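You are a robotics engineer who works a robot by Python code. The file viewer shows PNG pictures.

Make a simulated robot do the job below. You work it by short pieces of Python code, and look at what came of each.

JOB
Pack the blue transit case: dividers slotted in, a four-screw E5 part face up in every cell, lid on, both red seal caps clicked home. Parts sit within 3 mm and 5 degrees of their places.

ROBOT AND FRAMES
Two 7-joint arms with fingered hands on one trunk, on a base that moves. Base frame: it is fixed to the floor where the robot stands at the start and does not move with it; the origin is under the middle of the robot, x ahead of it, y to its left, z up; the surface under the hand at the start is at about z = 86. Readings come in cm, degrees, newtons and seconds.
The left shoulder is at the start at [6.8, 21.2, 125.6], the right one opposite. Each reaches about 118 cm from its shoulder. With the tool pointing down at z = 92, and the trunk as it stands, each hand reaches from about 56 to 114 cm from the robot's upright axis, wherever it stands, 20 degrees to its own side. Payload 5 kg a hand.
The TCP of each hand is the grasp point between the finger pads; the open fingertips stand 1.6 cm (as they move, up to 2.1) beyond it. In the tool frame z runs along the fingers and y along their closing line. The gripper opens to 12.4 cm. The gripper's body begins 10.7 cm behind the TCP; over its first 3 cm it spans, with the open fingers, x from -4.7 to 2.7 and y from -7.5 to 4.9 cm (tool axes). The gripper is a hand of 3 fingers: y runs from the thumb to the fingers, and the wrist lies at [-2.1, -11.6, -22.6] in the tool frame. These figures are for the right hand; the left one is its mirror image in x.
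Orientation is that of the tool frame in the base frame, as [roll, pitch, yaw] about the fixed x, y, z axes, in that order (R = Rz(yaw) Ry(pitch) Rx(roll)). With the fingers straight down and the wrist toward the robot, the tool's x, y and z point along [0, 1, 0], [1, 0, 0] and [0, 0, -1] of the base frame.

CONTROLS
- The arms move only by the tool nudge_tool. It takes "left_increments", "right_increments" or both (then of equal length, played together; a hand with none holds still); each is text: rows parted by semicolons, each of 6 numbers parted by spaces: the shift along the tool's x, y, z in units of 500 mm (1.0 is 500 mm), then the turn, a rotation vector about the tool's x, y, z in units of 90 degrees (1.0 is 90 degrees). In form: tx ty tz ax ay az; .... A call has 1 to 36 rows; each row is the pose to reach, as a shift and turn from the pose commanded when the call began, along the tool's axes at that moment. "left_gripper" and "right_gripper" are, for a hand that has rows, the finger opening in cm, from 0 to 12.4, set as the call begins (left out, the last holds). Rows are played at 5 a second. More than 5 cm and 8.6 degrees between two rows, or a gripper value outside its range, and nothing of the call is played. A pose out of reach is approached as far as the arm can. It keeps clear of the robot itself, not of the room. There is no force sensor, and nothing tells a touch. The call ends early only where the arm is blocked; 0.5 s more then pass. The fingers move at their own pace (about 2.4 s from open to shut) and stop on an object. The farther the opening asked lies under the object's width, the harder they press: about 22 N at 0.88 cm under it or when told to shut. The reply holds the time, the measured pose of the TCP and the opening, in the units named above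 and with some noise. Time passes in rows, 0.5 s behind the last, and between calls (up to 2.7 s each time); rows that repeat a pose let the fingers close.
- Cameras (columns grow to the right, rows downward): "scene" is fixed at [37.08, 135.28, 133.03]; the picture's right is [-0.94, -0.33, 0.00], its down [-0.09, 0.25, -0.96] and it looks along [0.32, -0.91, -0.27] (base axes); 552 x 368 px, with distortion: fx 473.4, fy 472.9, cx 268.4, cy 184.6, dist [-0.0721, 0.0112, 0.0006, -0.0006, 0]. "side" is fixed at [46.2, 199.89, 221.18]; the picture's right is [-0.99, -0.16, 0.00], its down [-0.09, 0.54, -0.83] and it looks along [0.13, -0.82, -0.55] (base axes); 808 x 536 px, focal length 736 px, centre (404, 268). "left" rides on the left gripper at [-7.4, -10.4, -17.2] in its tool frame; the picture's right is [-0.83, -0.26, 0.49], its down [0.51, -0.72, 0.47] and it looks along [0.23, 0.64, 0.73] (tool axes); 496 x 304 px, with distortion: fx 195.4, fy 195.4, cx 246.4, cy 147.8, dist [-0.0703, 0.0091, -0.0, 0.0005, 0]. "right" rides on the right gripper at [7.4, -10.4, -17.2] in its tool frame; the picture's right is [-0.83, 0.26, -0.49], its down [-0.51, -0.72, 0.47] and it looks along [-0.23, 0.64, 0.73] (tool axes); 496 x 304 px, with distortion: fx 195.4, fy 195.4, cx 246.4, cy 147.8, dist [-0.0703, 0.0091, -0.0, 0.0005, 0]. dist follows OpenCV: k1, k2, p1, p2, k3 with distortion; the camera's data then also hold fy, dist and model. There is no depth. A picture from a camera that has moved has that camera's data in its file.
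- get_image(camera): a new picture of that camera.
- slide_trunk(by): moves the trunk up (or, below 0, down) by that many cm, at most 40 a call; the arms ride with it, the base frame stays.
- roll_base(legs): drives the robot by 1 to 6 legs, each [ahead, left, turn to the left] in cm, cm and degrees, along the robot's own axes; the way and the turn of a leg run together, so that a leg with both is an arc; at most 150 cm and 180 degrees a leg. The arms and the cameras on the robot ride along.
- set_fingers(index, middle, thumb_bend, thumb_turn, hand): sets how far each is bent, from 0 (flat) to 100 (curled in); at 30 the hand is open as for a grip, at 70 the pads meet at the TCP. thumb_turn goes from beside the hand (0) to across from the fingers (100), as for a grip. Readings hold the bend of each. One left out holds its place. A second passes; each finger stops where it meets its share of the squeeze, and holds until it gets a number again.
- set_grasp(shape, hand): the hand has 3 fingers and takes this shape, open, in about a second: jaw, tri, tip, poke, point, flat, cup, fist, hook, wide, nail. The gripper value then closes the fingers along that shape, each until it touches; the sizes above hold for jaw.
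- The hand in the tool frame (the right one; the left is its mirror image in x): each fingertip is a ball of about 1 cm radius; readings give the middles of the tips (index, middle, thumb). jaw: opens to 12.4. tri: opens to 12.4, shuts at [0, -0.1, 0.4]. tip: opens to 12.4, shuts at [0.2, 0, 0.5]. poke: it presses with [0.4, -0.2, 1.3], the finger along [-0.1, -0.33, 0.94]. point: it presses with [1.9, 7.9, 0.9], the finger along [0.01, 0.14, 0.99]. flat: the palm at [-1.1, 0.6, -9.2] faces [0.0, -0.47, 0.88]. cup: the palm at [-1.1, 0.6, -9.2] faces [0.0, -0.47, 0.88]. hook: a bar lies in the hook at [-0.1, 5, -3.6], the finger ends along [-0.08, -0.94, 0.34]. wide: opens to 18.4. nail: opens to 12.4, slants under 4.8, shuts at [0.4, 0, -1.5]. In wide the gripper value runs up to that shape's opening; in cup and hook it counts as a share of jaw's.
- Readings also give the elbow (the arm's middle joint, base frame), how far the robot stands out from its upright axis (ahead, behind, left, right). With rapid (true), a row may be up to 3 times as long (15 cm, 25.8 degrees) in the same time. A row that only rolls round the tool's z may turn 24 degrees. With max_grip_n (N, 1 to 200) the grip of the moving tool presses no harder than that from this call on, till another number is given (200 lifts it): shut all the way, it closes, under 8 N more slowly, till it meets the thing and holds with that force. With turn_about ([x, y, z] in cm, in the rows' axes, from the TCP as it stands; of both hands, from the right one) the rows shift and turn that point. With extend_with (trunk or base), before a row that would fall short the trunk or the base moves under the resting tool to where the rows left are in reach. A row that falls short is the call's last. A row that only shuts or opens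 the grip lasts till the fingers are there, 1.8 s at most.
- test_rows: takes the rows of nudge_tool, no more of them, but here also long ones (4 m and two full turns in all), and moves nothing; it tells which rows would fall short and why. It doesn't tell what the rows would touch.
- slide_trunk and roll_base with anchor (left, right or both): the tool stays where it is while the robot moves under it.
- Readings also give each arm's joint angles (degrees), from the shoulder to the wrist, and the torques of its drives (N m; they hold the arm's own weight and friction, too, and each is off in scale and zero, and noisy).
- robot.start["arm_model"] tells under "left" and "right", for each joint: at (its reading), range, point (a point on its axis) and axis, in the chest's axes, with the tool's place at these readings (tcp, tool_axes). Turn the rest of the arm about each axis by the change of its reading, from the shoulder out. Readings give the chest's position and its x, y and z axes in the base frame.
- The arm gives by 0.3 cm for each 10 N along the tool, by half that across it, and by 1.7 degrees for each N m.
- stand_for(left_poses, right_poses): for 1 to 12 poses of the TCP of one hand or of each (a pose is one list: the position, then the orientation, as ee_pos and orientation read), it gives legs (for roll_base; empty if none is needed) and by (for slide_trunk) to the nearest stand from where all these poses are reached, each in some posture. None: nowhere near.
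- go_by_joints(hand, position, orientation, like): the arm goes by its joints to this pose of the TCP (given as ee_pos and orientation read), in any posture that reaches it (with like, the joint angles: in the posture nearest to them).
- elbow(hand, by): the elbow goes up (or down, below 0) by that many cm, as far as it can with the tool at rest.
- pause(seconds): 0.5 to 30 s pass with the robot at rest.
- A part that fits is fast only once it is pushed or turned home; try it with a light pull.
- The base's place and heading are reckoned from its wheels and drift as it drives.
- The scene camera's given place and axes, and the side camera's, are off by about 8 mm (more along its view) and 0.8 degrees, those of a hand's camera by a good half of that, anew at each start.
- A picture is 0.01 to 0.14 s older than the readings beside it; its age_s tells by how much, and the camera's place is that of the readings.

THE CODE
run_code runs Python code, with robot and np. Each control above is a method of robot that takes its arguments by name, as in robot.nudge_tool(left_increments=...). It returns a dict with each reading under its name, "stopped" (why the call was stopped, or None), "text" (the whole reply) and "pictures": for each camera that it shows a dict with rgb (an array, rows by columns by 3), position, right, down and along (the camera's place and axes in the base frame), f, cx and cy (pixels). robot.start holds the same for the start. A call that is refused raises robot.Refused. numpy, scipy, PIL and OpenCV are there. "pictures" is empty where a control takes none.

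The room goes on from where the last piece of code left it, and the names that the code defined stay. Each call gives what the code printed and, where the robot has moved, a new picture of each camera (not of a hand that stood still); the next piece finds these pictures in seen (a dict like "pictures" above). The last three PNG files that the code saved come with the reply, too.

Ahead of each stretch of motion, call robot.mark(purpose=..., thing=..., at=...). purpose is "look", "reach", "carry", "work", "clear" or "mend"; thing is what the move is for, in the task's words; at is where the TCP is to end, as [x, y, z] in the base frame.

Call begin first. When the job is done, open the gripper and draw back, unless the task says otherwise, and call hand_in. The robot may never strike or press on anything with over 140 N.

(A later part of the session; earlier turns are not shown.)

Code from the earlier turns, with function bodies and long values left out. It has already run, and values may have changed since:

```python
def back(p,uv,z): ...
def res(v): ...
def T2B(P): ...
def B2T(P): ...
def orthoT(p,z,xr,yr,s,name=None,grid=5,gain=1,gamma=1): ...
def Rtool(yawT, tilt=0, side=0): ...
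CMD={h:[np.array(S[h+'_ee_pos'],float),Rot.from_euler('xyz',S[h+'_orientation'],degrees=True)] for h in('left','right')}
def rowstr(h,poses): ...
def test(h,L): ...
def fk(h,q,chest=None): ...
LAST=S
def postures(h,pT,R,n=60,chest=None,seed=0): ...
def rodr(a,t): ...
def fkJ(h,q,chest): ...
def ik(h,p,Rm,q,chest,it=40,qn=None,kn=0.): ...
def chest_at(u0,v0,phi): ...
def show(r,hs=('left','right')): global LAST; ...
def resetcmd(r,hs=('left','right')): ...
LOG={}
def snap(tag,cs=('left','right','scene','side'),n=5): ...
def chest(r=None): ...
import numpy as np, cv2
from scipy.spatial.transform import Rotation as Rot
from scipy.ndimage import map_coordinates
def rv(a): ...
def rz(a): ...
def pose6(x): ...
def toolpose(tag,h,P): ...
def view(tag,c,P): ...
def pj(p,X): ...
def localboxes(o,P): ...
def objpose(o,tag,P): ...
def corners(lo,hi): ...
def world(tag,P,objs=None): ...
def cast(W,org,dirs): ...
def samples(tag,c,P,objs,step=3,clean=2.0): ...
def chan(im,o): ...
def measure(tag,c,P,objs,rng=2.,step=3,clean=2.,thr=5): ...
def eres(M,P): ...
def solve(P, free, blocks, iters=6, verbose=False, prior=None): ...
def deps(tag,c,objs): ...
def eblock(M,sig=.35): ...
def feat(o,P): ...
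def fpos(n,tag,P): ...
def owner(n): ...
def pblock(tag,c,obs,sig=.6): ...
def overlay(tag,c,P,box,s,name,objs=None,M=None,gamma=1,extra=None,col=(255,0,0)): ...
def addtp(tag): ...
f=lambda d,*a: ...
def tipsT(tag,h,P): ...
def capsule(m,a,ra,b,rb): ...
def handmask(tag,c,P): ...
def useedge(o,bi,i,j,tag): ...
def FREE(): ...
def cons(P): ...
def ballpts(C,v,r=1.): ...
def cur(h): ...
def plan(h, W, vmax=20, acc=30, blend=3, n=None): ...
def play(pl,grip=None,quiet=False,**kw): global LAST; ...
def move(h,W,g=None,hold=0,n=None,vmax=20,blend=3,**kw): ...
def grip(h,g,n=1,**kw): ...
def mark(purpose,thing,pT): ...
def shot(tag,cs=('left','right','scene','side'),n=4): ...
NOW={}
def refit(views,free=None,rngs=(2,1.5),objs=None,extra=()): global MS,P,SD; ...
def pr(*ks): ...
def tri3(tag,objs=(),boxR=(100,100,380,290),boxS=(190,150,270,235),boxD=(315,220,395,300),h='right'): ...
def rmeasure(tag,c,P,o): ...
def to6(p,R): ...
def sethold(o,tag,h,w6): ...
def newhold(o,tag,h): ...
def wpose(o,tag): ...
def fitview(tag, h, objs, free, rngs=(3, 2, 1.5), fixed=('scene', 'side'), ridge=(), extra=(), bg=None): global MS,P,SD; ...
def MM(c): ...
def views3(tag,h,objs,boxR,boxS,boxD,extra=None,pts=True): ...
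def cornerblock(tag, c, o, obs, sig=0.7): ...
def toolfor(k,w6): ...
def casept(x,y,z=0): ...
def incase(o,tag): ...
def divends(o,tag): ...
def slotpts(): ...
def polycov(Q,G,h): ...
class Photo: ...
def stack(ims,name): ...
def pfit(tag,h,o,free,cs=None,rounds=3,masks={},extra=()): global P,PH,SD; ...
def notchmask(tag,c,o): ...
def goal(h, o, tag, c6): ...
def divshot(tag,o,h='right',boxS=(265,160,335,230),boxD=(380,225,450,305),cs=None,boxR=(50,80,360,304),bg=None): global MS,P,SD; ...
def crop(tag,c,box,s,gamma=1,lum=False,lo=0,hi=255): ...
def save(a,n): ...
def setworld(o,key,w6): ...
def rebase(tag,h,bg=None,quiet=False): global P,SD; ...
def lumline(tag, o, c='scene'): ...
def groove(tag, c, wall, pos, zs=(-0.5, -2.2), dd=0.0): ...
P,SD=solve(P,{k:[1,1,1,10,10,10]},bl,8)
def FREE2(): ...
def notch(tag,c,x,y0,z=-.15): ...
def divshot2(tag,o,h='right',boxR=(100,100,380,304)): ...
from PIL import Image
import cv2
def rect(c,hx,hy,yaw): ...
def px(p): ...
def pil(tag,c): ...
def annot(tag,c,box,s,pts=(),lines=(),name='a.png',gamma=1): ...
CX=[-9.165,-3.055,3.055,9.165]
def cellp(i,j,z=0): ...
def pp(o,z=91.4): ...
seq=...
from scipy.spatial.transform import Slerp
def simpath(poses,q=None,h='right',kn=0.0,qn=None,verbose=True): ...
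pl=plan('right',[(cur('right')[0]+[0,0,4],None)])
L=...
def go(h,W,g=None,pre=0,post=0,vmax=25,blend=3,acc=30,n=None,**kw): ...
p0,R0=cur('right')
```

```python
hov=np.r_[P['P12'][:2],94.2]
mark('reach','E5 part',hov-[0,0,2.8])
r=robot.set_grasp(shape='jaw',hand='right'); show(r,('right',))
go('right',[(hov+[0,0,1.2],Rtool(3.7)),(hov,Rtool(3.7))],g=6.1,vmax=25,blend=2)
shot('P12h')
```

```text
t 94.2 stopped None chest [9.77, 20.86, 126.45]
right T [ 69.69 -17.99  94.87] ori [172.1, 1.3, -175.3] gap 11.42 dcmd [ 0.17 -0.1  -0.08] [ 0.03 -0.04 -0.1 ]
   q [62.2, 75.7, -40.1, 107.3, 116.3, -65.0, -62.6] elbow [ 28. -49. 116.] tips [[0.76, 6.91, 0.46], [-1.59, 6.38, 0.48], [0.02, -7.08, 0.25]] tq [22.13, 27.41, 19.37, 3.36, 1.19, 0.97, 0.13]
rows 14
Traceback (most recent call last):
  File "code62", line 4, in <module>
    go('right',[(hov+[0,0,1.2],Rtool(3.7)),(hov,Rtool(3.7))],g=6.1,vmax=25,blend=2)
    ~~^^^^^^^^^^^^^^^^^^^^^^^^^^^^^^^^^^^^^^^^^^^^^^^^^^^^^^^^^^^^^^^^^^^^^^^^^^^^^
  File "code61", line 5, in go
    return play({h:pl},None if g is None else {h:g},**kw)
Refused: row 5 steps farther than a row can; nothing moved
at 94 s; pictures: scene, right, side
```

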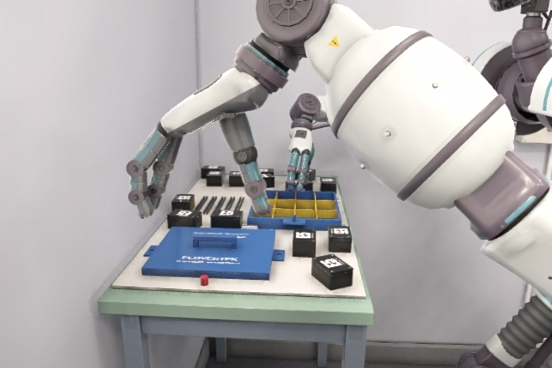

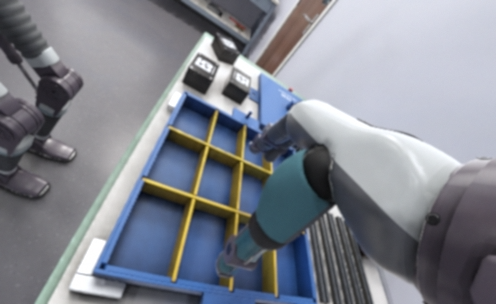

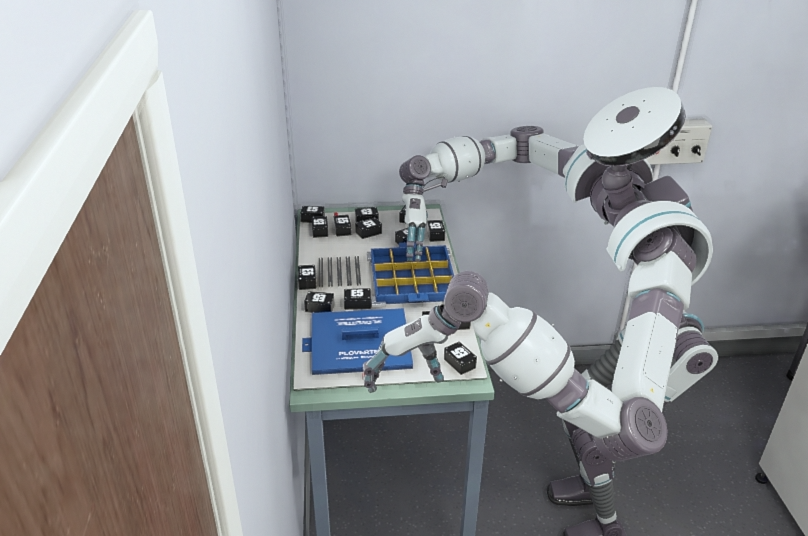

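```python
def steps(h,pl):
    L=[(np.array(CMD[h][0]),CMD[h][1])]+list(pl)
    return max(np.linalg.norm(b[0]-a[0]) for a,b in zip(L,L[1:])),max(np.degrees((b[1]*a[1].inv()).magnitude()) for a,b in zip(L,L[1:]))
def go(h,W,g=None,pre=0,post=0,vmax=22,blend=3,acc=30,n=None,dry=False,**kw):
    while True:
        pl=plan(h,W,vmax=vmax,acc=acc,blend=blend,n=n); s=steps(h,pl)
        if s[0]<4.9 and s[1]<8.45: break
        vmax*=.95
        if vmax<5: raise ValueError(s)
    pl=[(np.array(CMD[h][0]),CMD[h][1])]*pre+list(pl)+[pl[-1]]*post
    print('rows',len(pl),np.round(s,1))
    if dry: print(np.array([B2T(p) for p,R in pl]).round(2)); return pl
    return play({h:pl},None if g is None else {h:g},**kw)
go('right',[(hov+[0,0,1.2],Rtool(3.7)),(hov,Rtool(3.7))],g=6.1,blend=2)
shot('P12h')
```

```text
rows 15 [3.5 7.4]
t 98.0 stopped None chest [9.94, 20.78, 126.24]
right T [ 92.46 -45.09  94.17] ori [179.8, 0.0, 108.4] gap 6.07 dcmd [-0.17  0.09 -0.03] [ 0.01 -0.2   0.  ]
   q [79.6, 64.9, -46.3, 72.2, 74.8, -57.7, -2.9] elbow [ 37. -46. 114.] tips [[0.79, 4.0, 0.52], [-1.68, 4.07, 0.46], [0.13, -4.07, 0.34]] tq [30.51, 23.99, 18.34, 5.4, 0.01, 1.79, 0.14]
at 98 s; pictures: scene, right, side
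```

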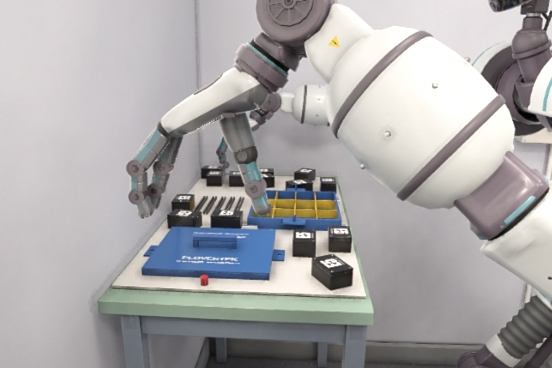

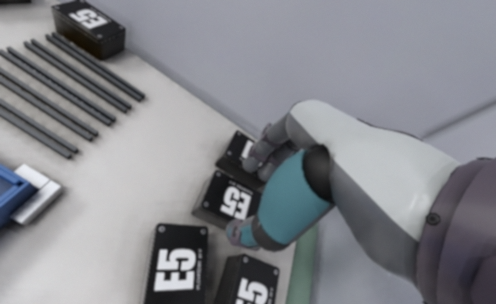

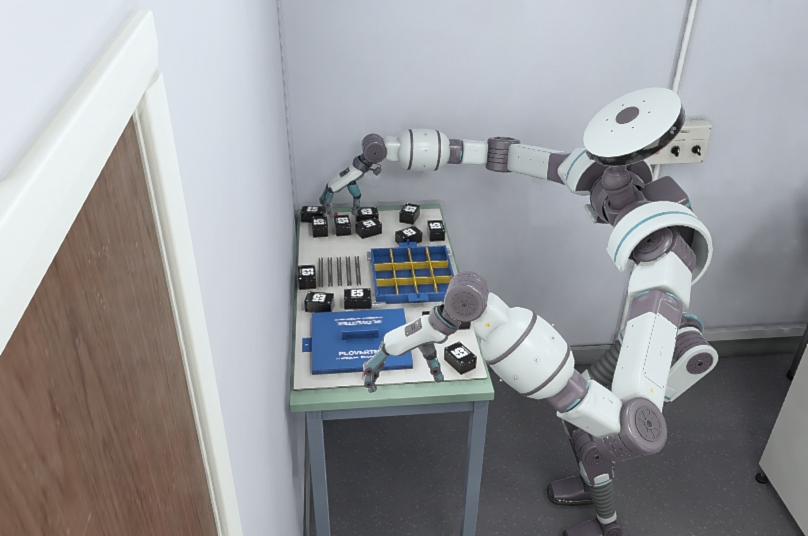

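```python
def topface(tag,c,o,s=30,m=.6,gamma=.6):
    V=view(tag,c,P); p,R=objpose(o,tag,P)
    X,Y=np.meshgrid(np.arange(-2.62-m,2.62+m,1/s),np.arange(-3.94-m,3.94+m,1/s))
    uv=pj(V,p+np.c_[X.ravel(),Y.ravel(),0*X.ravel()]@R.T)
    a=LOG[tag][c]['f32']
    out=np.stack([map_coordinates(a[...,k],[uv[:,1],uv[:,0]],order=3,cval=0) for k in range(3)],-1).reshape(*X.shape,3)
    return (255*np.clip(out/255,0,1)**gamma).astype(np.uint8)[::-1]
def faces(L,name='faces.png'):
    Image.fromarray(np.concatenate([np.concatenate([topface(t,c,o) for t,c,o in row],1) for row in L],0)).save(name)
tag='P12h'
sg=[.3,.3,.03,2,.001,.001]
fitview(tag,'right',['P10','P11','P12','P13'],{k:sg for k in['P10','P11','P12','P13']},fixed=('side',),bg=['case','P6','mat'])
pr('P10','P11','P12','P13','tp:P12h:right')
overlay(tag,'right',P,(130,110,330,304),5,'a.png',gamma=.6)
faces([[(tag,'right',o) for o in['P10','P11','P12','P13','P14']],[(tag,'side',o) for o in['P10','P11','P12','P13','P14']],[(tag,'side',o) for o in['P1','P7','P8','P9','P4']]])
```

```text
[('right', '*', 191, -0.07, 0.47), ('right', '*', 58, -0.13, 0.46), ('side', '*', 94, -0.02, 0.38)]
   P10 [ 83.58 -42.58  90.68 -66.16  -0.    -0.  ] [0.02 0.02 0.03 0.25 0.   0.  ]
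   P11 [ 83.74 -51.12  90.93  94.84   0.    -0.  ] [0.02 0.03 0.03 0.27 0.   0.  ]
   P12 [ 92.56 -45.06  90.89   4.51   0.     0.  ] [0.02 0.02 0.02 0.3  0.   0.  ]
   P13 [100.59 -45.19  90.85  -0.45  -0.     0.  ] [0.02 0.03 0.03 0.39 0.   0.  ]
   tp:P12h:right [-0.04 -0.01  0.   -0.03 -0.02  0.12] [0.02 0.02 0.03 0.06 0.08 0.03]
P10 [ 83.58 -42.58  90.68 -66.16  -0.    -0.  ] [0.02 0.02 0.03 0.25 0.   0.  ]
P11 [ 83.74 -51.12  90.93  94.84   0.    -0.  ] [0.02 0.03 0.03 0.27 0.   0.  ]
P12 [ 92.56 -45.06  90.89   4.51   0.     0.  ] [0.02 0.02 0.02 0.3  0.   0.  ]
P13 [100.59 -45.19  90.85  -0.45  -0.     0.  ] [0.02 0.03 0.03 0.39 0.   0.  ]
tp:P12h:right [-0.04 -0.01  0.   -0.03 -0.02  0.12] [0.02 0.02 0.03 0.06 0.08 0.03]
at 98 s; pictures: a.png, faces.png
```

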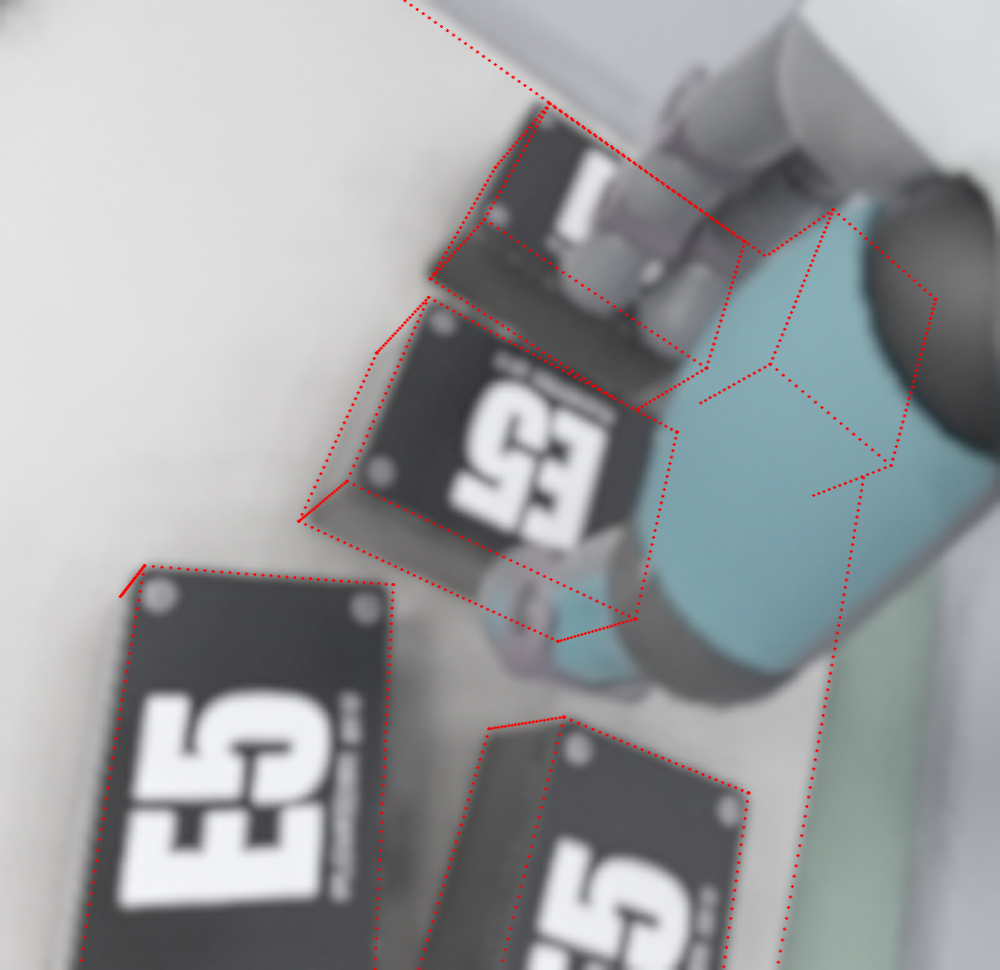

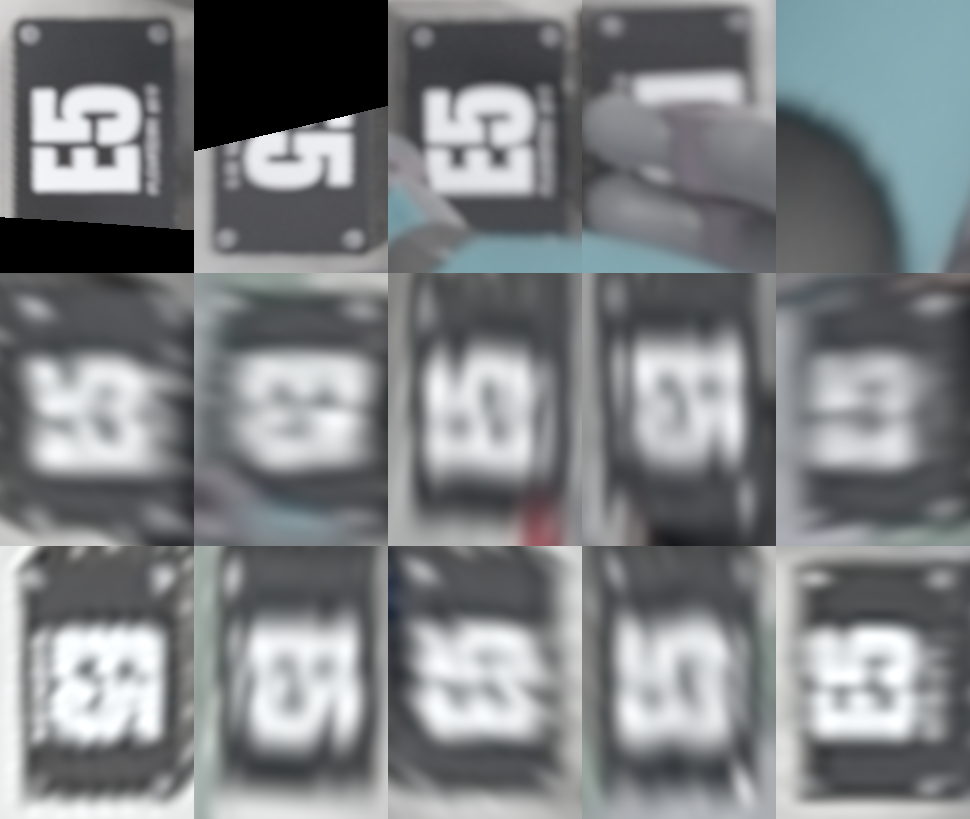

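```python
for i in range(1,15): P['P%d'%i][2]=90.87
def tips_in(o,r=None,h='right'):
    r=r or LAST; R=Rot.from_euler('xyz',r[h+'_orientation'],degrees=True); tp=B2T(np.array(r[h+'_ee_pos']))
    T=np.array([tp+B2T(R.apply(t)) for t in r[h+'_fingertips']]); p,Ro=pose6(P[o]); return ((T-p)@Ro).round(2)
g=np.r_[P['P12'][:2]+[-.03,0],90.75]
mark('reach','E5 part',g)
go('right',[(g,Rtool(4.5,-1))],vmax=6)
print(tips_in('P12'))
```

```text
rows 4 [1.1 0.4]
t 99.2 stopped None chest [9.76, 20.78, 126.38]
right T [ 92.45 -45.26  91.14] ori [178.8, 0.2, 109.4] gap 6.0 dcmd [-0.08 -0.2   0.39] [-0.18 -0.22  0.2 ]
   q [77.3, 64.8, -47.3, 71.6, 75.8, -53.2, -4.5] elbow [ 36. -45. 113.] tips [[0.79, 4.0, 0.52], [-1.62, 3.81, 0.31], [0.13, -4.07, 0.34]] tq [27.58, 22.58, 15.85, 5.57, 0.14, 1.49, 0.14]
[[ 3.88  0.61 -0.17]
 [ 3.69 -1.8   0.05]
 [-4.19 -0.08 -0.16]]
at 99 s; pictures: scene, right, side
```

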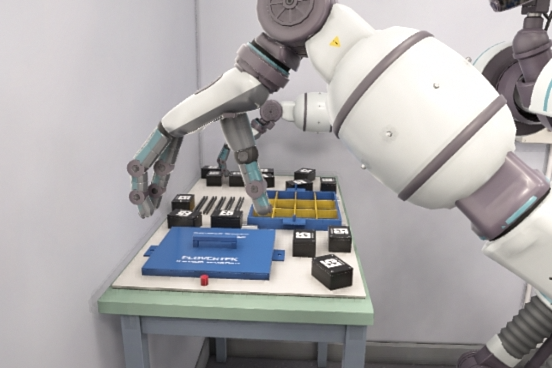

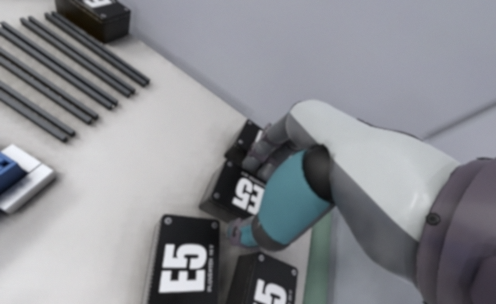

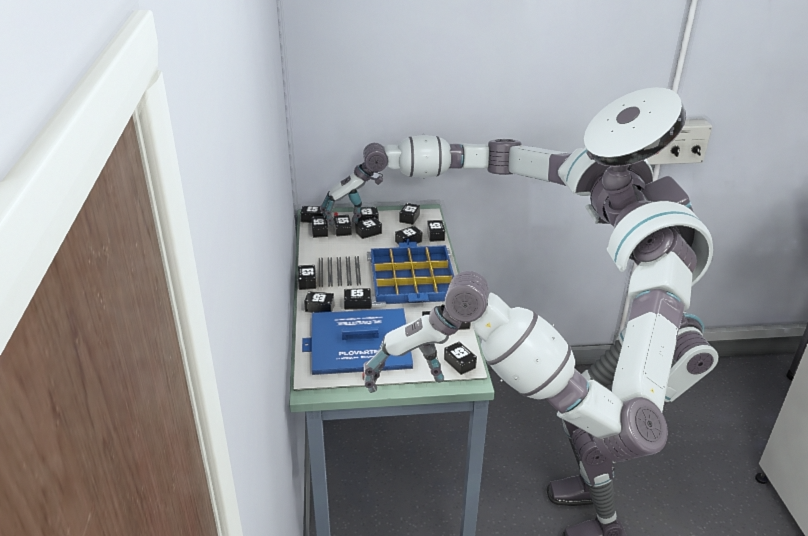

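```python
shot('P12g')
tag='P12g'
a=annot(tag,'right',(180,100,330,260),6,name=None,gamma=.6)
b=annot(tag,'side',(295,170,385,245),11,name=None,gamma=.7)
im=Image.new('RGB',(1900,960)); im.paste(a,(0,0)); im.paste(b,(905,0)); im.save('a.png')
overlay(tag,'right',P,(130,110,330,304),5,'b.png',gamma=.6)
print(LAST['right_bend'])
```

```text
[50.0, 52.0, 50.0, 100.0]
at 99 s; pictures: a.png, b.png
```

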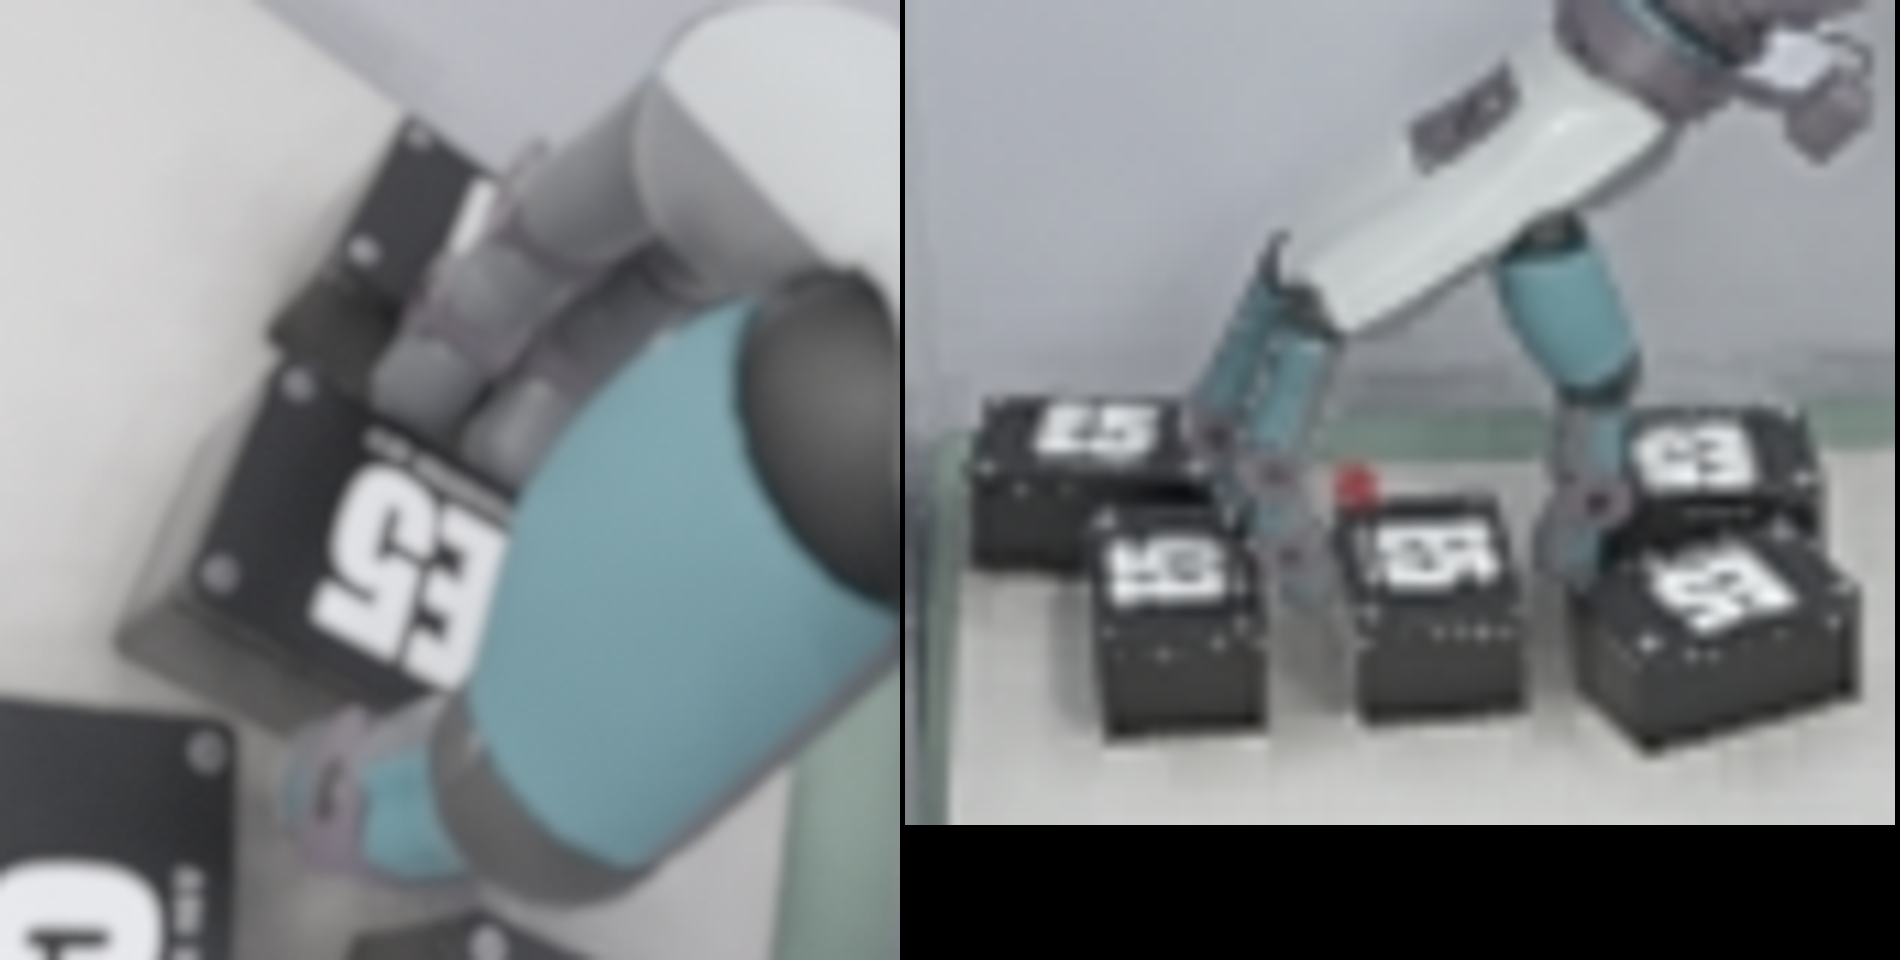

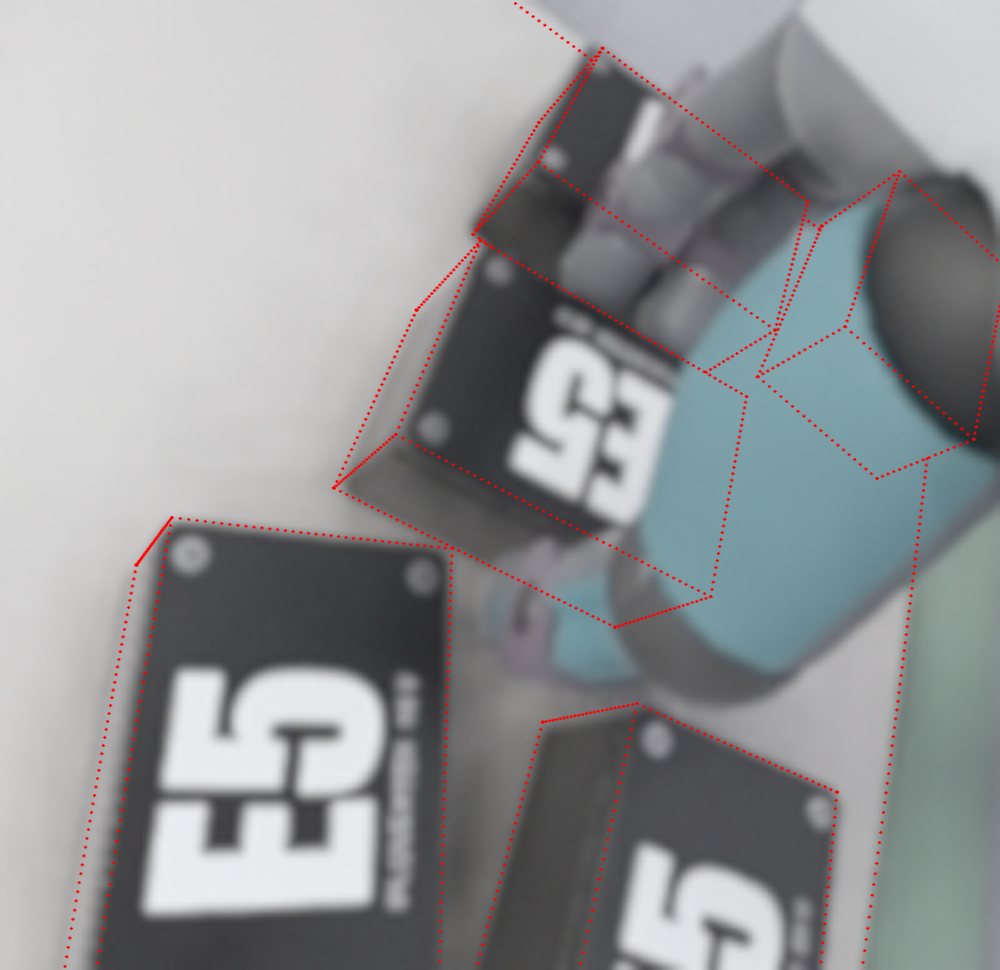

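```python
sg=[.15,.15,.01,1,.001,.001]
fitview(tag,'right',['P10','P11','P12','P13'],{k:sg for k in['P10','P11','P12','P13']},fixed=('side',),bg=['case','P6','mat'])
tp,tR=toolpose(tag,'right',P); print(tp,tR)
def hit_toolx(tag,c,uv,x,h='right'):
    V=view(tag,c,P); tp,tR=toolpose(tag,h,P)
    o=V['position']; d=back(V,np.array(uv,float),80)-o
    ol=tR.T@(o-tp); dl=tR.T@d; t=(x-ol[0])/dl[0]; return ol+t*dl
for n,(X,Y),x in [('midPIP',(1218,437),-1.7),('midPIPout',(1186,425),-1.7),('idxPIP',(1272,475),.8),('idxDIP',(1290,553),.8),('thumbIP',(1598,500),1.),('idxtip',(1315,585),.8)]:
    print(n,hit_toolx(tag,'side',((X-905)/11+295-.5,Y/11+170-.5),x))
```

```text
[('right', '*', 178, -0.11, 0.49), ('right', '*', 41, -0.17, 0.44), ('side', '*', 87, 0.01, 0.37)]
   P10 [ 83.57 -42.57  90.87 -66.24  -0.    -0.  ] [0.02 0.02 0.01 0.2  0.   0.  ]
   P11 [ 83.81 -51.2   90.88  94.96   0.    -0.  ] [0.02 0.03 0.01 0.24 0.   0.  ]
   P12 [ 92.55 -45.11  90.87   3.98   0.     0.  ] [0.02 0.02 0.01 0.33 0.   0.  ]
   P13 [100.58 -45.28  90.87  -0.81  -0.     0.  ] [0.03 0.02 0.01 0.46 0.   0.  ]
   tp:P12g:right [ 0.03  0.05  0.04 -0.08  0.03  0.11] [0.01 0.02 0.02 0.06 0.07 0.04]
[ 92.43 -45.17  91.09] [[-0.08  1.    0.02]
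 [ 1.    0.08 -0.  ]
 [-0.    0.02 -1.  ]]
Traceback (most recent call last):
  File "code67", line 9, in <module>
    print(n,hit_toolx(tag,'side',((X-905)/11+295-.5,Y/11+170-.5),x))
            ~~~~~~~~~^^^^^^^^^^^^^^^^^^^^^^^^^^^^^^^^^^^^^^^^^^^^^^
  File "code67", line 7, in hit_toolx
    ol=tR.T@(o-tp); dl=tR.T@d; t=(x-ol[0])/dl[0]; return ol+t*dl
                       ~~~~^~
ValueError: matmul: Input operand 1 has a mismatch in its core dimension 0, with gufunc signature (n?,k),(k,m?)->(n?,m?) (size 1 is different from 3)
at 99 s; pictures: none, as the robot has not moved
```

```python
def hit_toolx(tag,c,uv,x,h='right'):
    V=view(tag,c,P); tp,tR=toolpose(tag,h,P)
    o=V['position']; d=np.ravel(back(V,np.array(uv,float),80))-o
    ol=tR.T@(o-tp); dl=tR.T@d; t=(x-ol[0])/dl[0]; return ol+t*dl
for n,(X,Y),x in [('midPIP',(1218,437),-.7),('midPIPout',(1186,425),-1.7),('idxPIP',(1272,475),1.8),('idxDIP',(1290,553),1.7),('thumbIP',(1598,500),1.),('idxtip',(1315,585),.8)]:
    print(n,hit_toolx(tag,'side',((X-905)/11+295-.5,Y/11+170-.5),x))
T=[tp+tR@np.array(t) for t in LAST['right_fingertips']]
annot(tag,'side',(295,170,385,245),14,pts=T+[tp+tR@np.array([-1.7,y,z]) for y in(5,6,7,8) for z in(-1,-3,-5)],gamma=.7,name='a.png')
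annot(tag,'scene',(200,110,300,200),12,pts=T+[tp+tR@np.array([-1.7,y,z]) for y in(5,6,7,8) for z in(-1,-3,-5)],gamma=.7,name='b.png')
```

```text
midPIP [-0.7   6.71 -4.17]
midPIPout [-1.7   7.64 -4.12]
idxPIP [ 1.8   5.24 -4.09]
idxDIP [ 1.7   4.73 -1.16]
thumbIP [ 1.   -5.21 -1.99]
idxtip [0.8  3.88 0.6 ]
at 99 s; pictures: a.png, b.png
```

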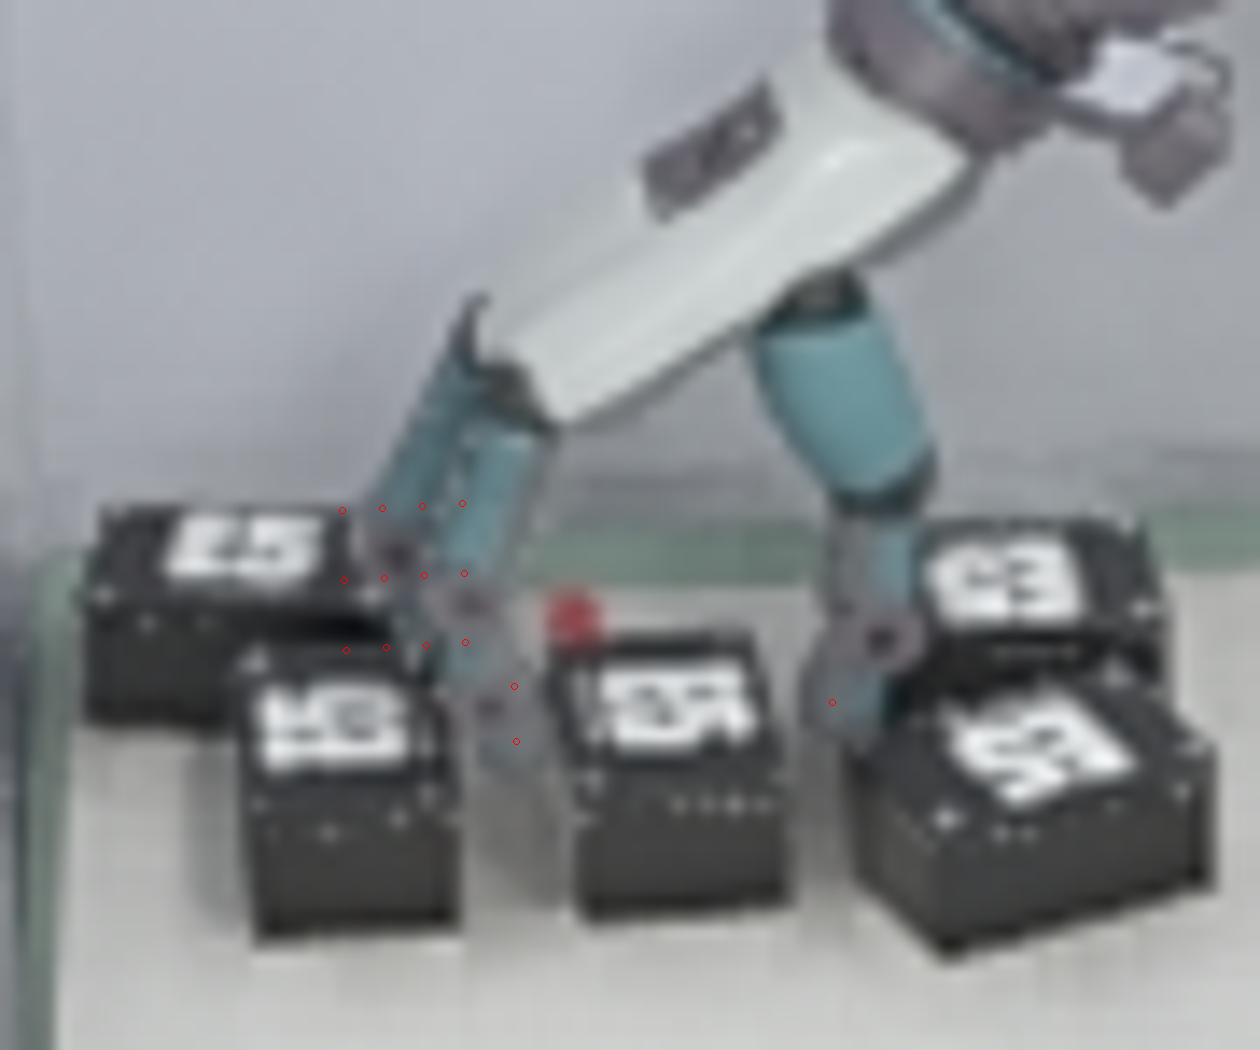

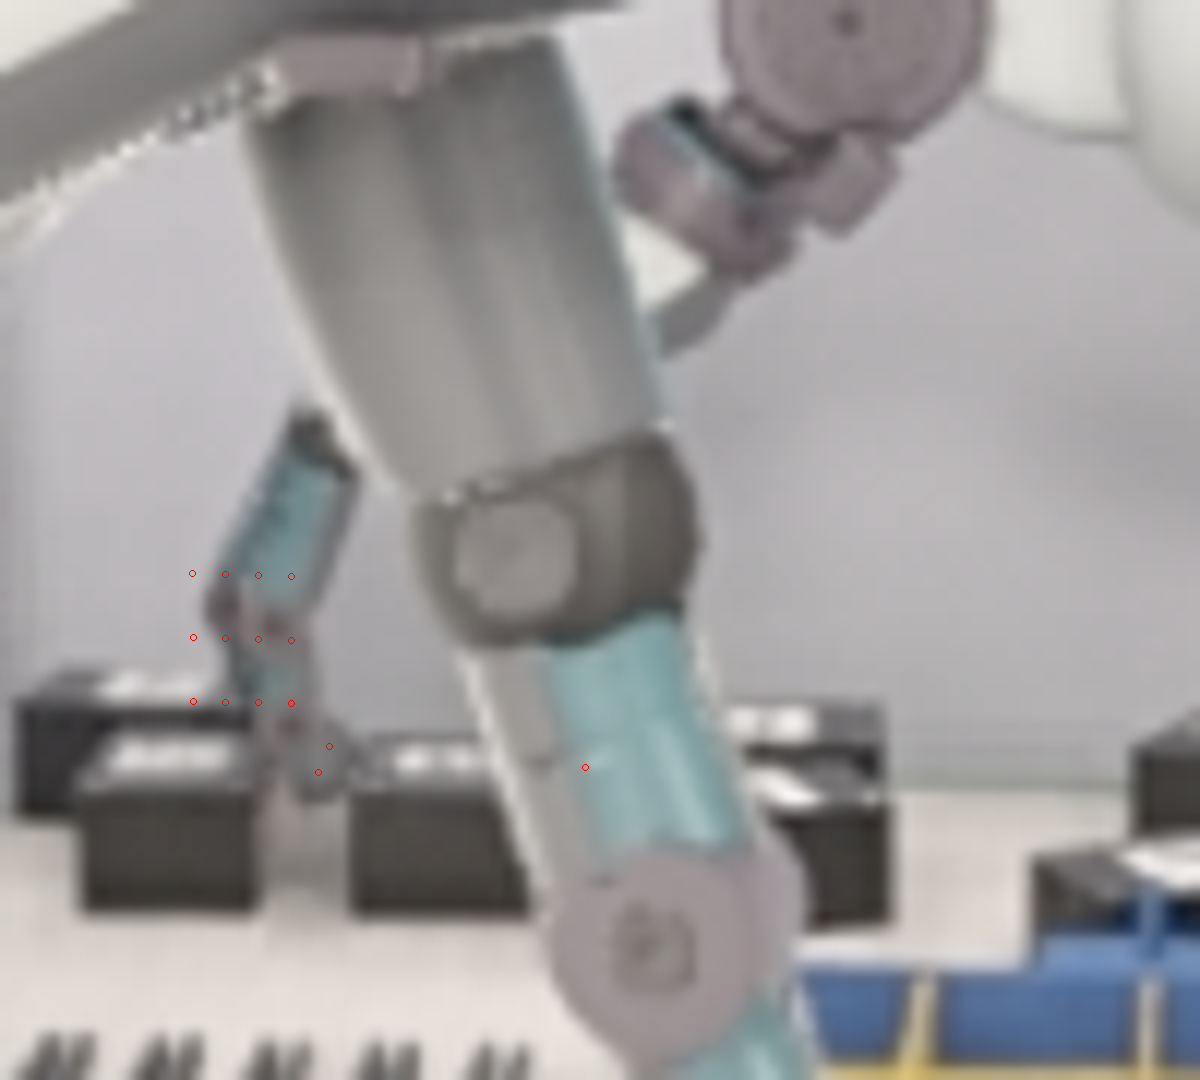

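```python
p0,R0=cur('right')
g=np.r_[P['P13'][:2]+[.27,0],90.75]
mark('mend','E5 part',g)
go('right',[(np.r_[p0[:2],94.0],None),(np.r_[g[:2],94.0],Rtool(-.6,-1)),(g+[0,0,1.5],Rtool(-.6,-1),6),(g,Rtool(-.6,-1),4)],blend=1.2,dry=True);
```

```text
rows 9 [2.7 1.7]
[[ 92.53 -45.06  91.55]
 [ 92.62 -45.06  93.36]
 [ 94.65 -45.12  94.  ]
 [ 97.37 -45.19  94.  ]
 [ 99.54 -45.25  94.  ]
 [100.82 -45.28  93.37]
 [100.85 -45.28  92.24]
 [100.85 -45.28  91.32]
 [100.85 -45.28  90.75]]
at 99 s; pictures: none, as the robot has not moved
```

```python
go('right',[(np.r_[p0[:2],94.0],None),(np.r_[g[:2],94.0],Rtool(-.6,-1)),(g+[0,0,1.5],Rtool(-.6,-1),6),(g,Rtool(-.6,-1),3)],blend=1.2)
print(tips_in('P13'))
```

```text
rows 9 [2.8 1.7]
t 101.4 stopped None chest [9.93, 20.86, 126.48]
right T [100.89 -45.16  90.75] ori [179.4, -0.1, 104.2] gap 6.07 dcmd [0.04 0.12 0.  ] [0.1 0.4 0.1]
   q [86.4, 52.6, -48.6, 53.5, 69.8, -55.4, -6.3] elbow [ 46. -40. 112.] tips [[0.79, 4.0, 0.52], [-1.63, 4.06, 0.46], [0.13, -4.07, 0.34]] tq [37.51, 18.59, 15.21, 8.09, 0.06, 1.73, 0.12]
[[ 4.31  0.94 -0.59]
 [ 4.38 -1.48 -0.54]
 [-3.76  0.23 -0.5 ]]
at 101 s; pictures: scene, right, side
```

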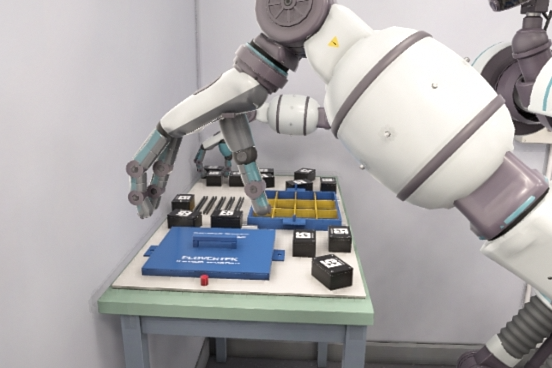

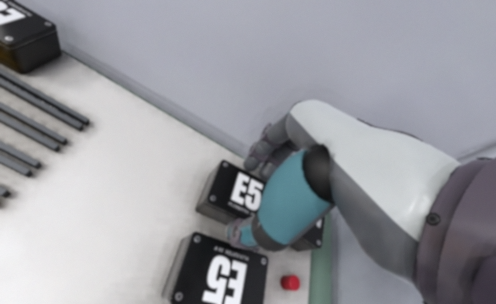

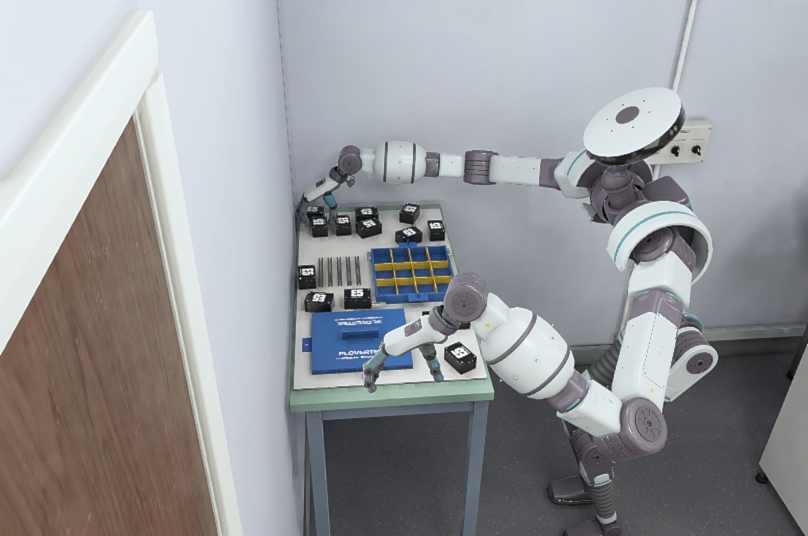

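```python
shot('P13g')
mark('reach','E5 part',cur('right')[0])
grip('right',4.0,max_grip_n=12)
print(tips_in('P13'),LAST['right_bend'])
shot('P13k')
```

```text
t 102.7 stopped None chest [9.89, 20.84, 126.48]
right T [100.84 -45.18  90.77] ori [179.3, -0.1, 104.2] gap 4.85 dcmd [-0.01  0.11  0.02] [0.1 0.3 0.1]
   q [86.4, 52.6, -48.6, 53.5, 69.8, -55.4, -6.3] elbow [ 45. -40. 112.] tips [[0.85, 3.35, 0.46], [-1.53, 3.41, 0.5], [0.02, -3.62, 0.43]] tq [36.6, 18.74, 14.4, 7.76, 0.21, 1.74, -0.02]
[[ 3.6   0.98 -0.51]
 [ 3.68 -1.4  -0.56]
 [-3.36  0.11 -0.57]] [55.0, 54.0, 54.0, 100.0]
at 103 s; pictures: scene, right, side
```

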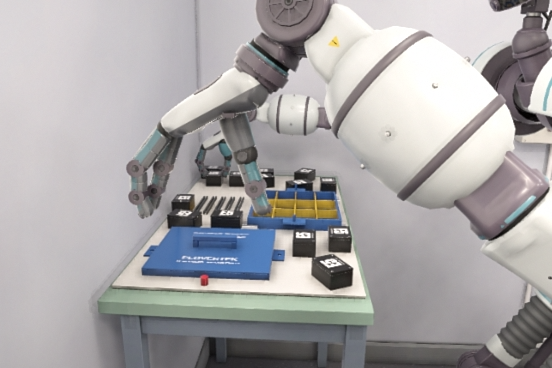

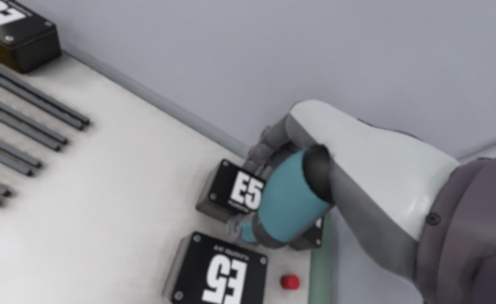

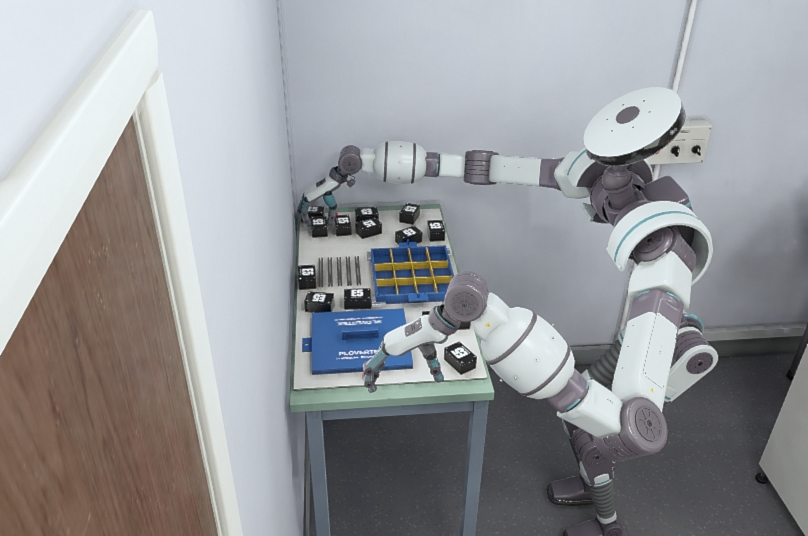

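```python
sg=[.3,.3,.01,2,.001,.001]
fitview('P13k','right',['P12','P13'],{k:sg for k in['P12','P13']},fixed=('side',),bg=['P6','mat'])
k=sethold('P13','P13k','right',P['P13']); print(k,NOW, P[NOW['P13']])
p0,R0=cur('right')
mark('carry','E5 part',cellp(2,-1,1.3))
go('right',[(p0+[0,0,1.2],None,4),(p0+[0,0,5.4],None)],vmax=12)
shot('P13l')
```

```text
[('right', '*', 115, 0.01, 0.37), ('right', 'P6', 28, -0.11, 0.48), ('side', '*', 57, -0.11, 0.42)]
   P12 [ 92.58 -45.18  90.87   4.39   0.     0.  ] [0.02 0.04 0.01 0.12 0.   0.  ]
   P13 [100.68 -45.46  90.86   0.04  -0.     0.  ] [0.02 0.03 0.01 0.31 0.   0.  ]
   tp:P13k:right [-0.    0.01  0.02 -0.09 -0.05 -0.14] [0.02 0.03 0.02 0.06 0.09 0.05]
P13@RP13k {'d1': 'd1in', 'd3': 'd3in', 'd5': 'd5in', 'd2': 'd2in', 'd4': 'd4in', 'P13': 'P13@RP13k'} [-0.14 -0.3   0.07  0.7  -0.    0.75]
rows 5 [1.7 0. ]
t 104.2 stopped None chest [9.89, 20.84, 126.48]
right T [100.77 -45.36  96.22] ori [179.3, -0.1, 104.2] gap 4.85 dcmd [-0.08 -0.07  0.07] [0.1 0.3 0.1]
   q [89.4, 53.7, -47.6, 55.5, 68.9, -60.0, -5.2] elbow [ 46. -40. 114.] tips [[0.85, 3.35, 0.46], [-1.66, 3.36, 0.45], [0.02, -3.62, 0.43]] tq [39.19, 15.86, 15.78, 6.99, 0.33, 1.75, -0.02]
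at 104 s; pictures: scene, right, side
```

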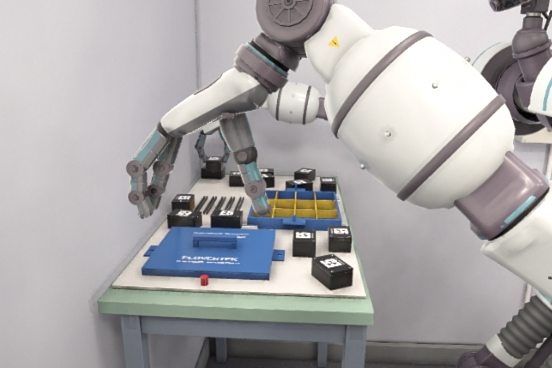

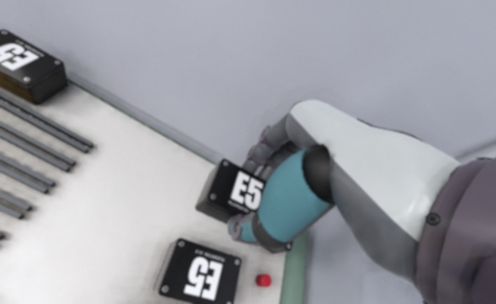

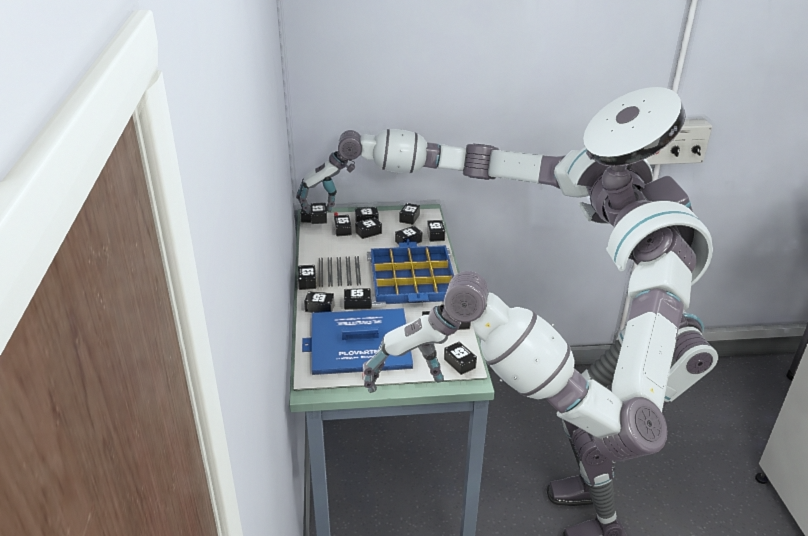

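```python
def cell6(i,j,z,yaw=0): return np.r_[cellp(i,j,z),P['case'][3]+yaw,0,0]
a=LOG['P13k']['right']['f32'][150:230,190:270].mean(2); b=LOG['P13l']['right']['f32'][150:230,190:270].mean(2)
print(cv2.phaseCorrelate(a[22:60,35:72].astype(np.float64),b[22:60,35:72].astype(np.float64)))
pT,RT=toolfor(NOW['P13'],cell6(2,-1,4.6)); print(pT)
go('right',[(np.r_[pT[:2],96.4],RT),(pT,RT,5)],blend=1.5,vmax=20)
shot('P13c')
```

```text
((-0.06227180215425321, 0.21225224221202055), 1.0138443853016899)
[ 74.21 -21.81  94.55]
rows 14 [3.8 0. ]
t 107.6 stopped None chest [9.95, 20.77, 126.37]
right T [ 74.09 -21.8   94.53] ori [179.2, -0.1, 103.7] gap 4.85 dcmd [-0.11  0.02 -0.02] [ 0.09 -0.06 -0.1 ]
   q [68.8, 79.6, -50.1, 122.7, 52.3, -61.5, 49.4] elbow [ 27. -50. 119.] tips [[0.85, 3.35, 0.46], [-1.66, 3.36, 0.45], [0.02, -3.62, 0.43]] tq [21.2, 24.65, 19.38, 3.02, -0.86, 1.42, -0.01]
at 108 s; pictures: scene, right, side
```

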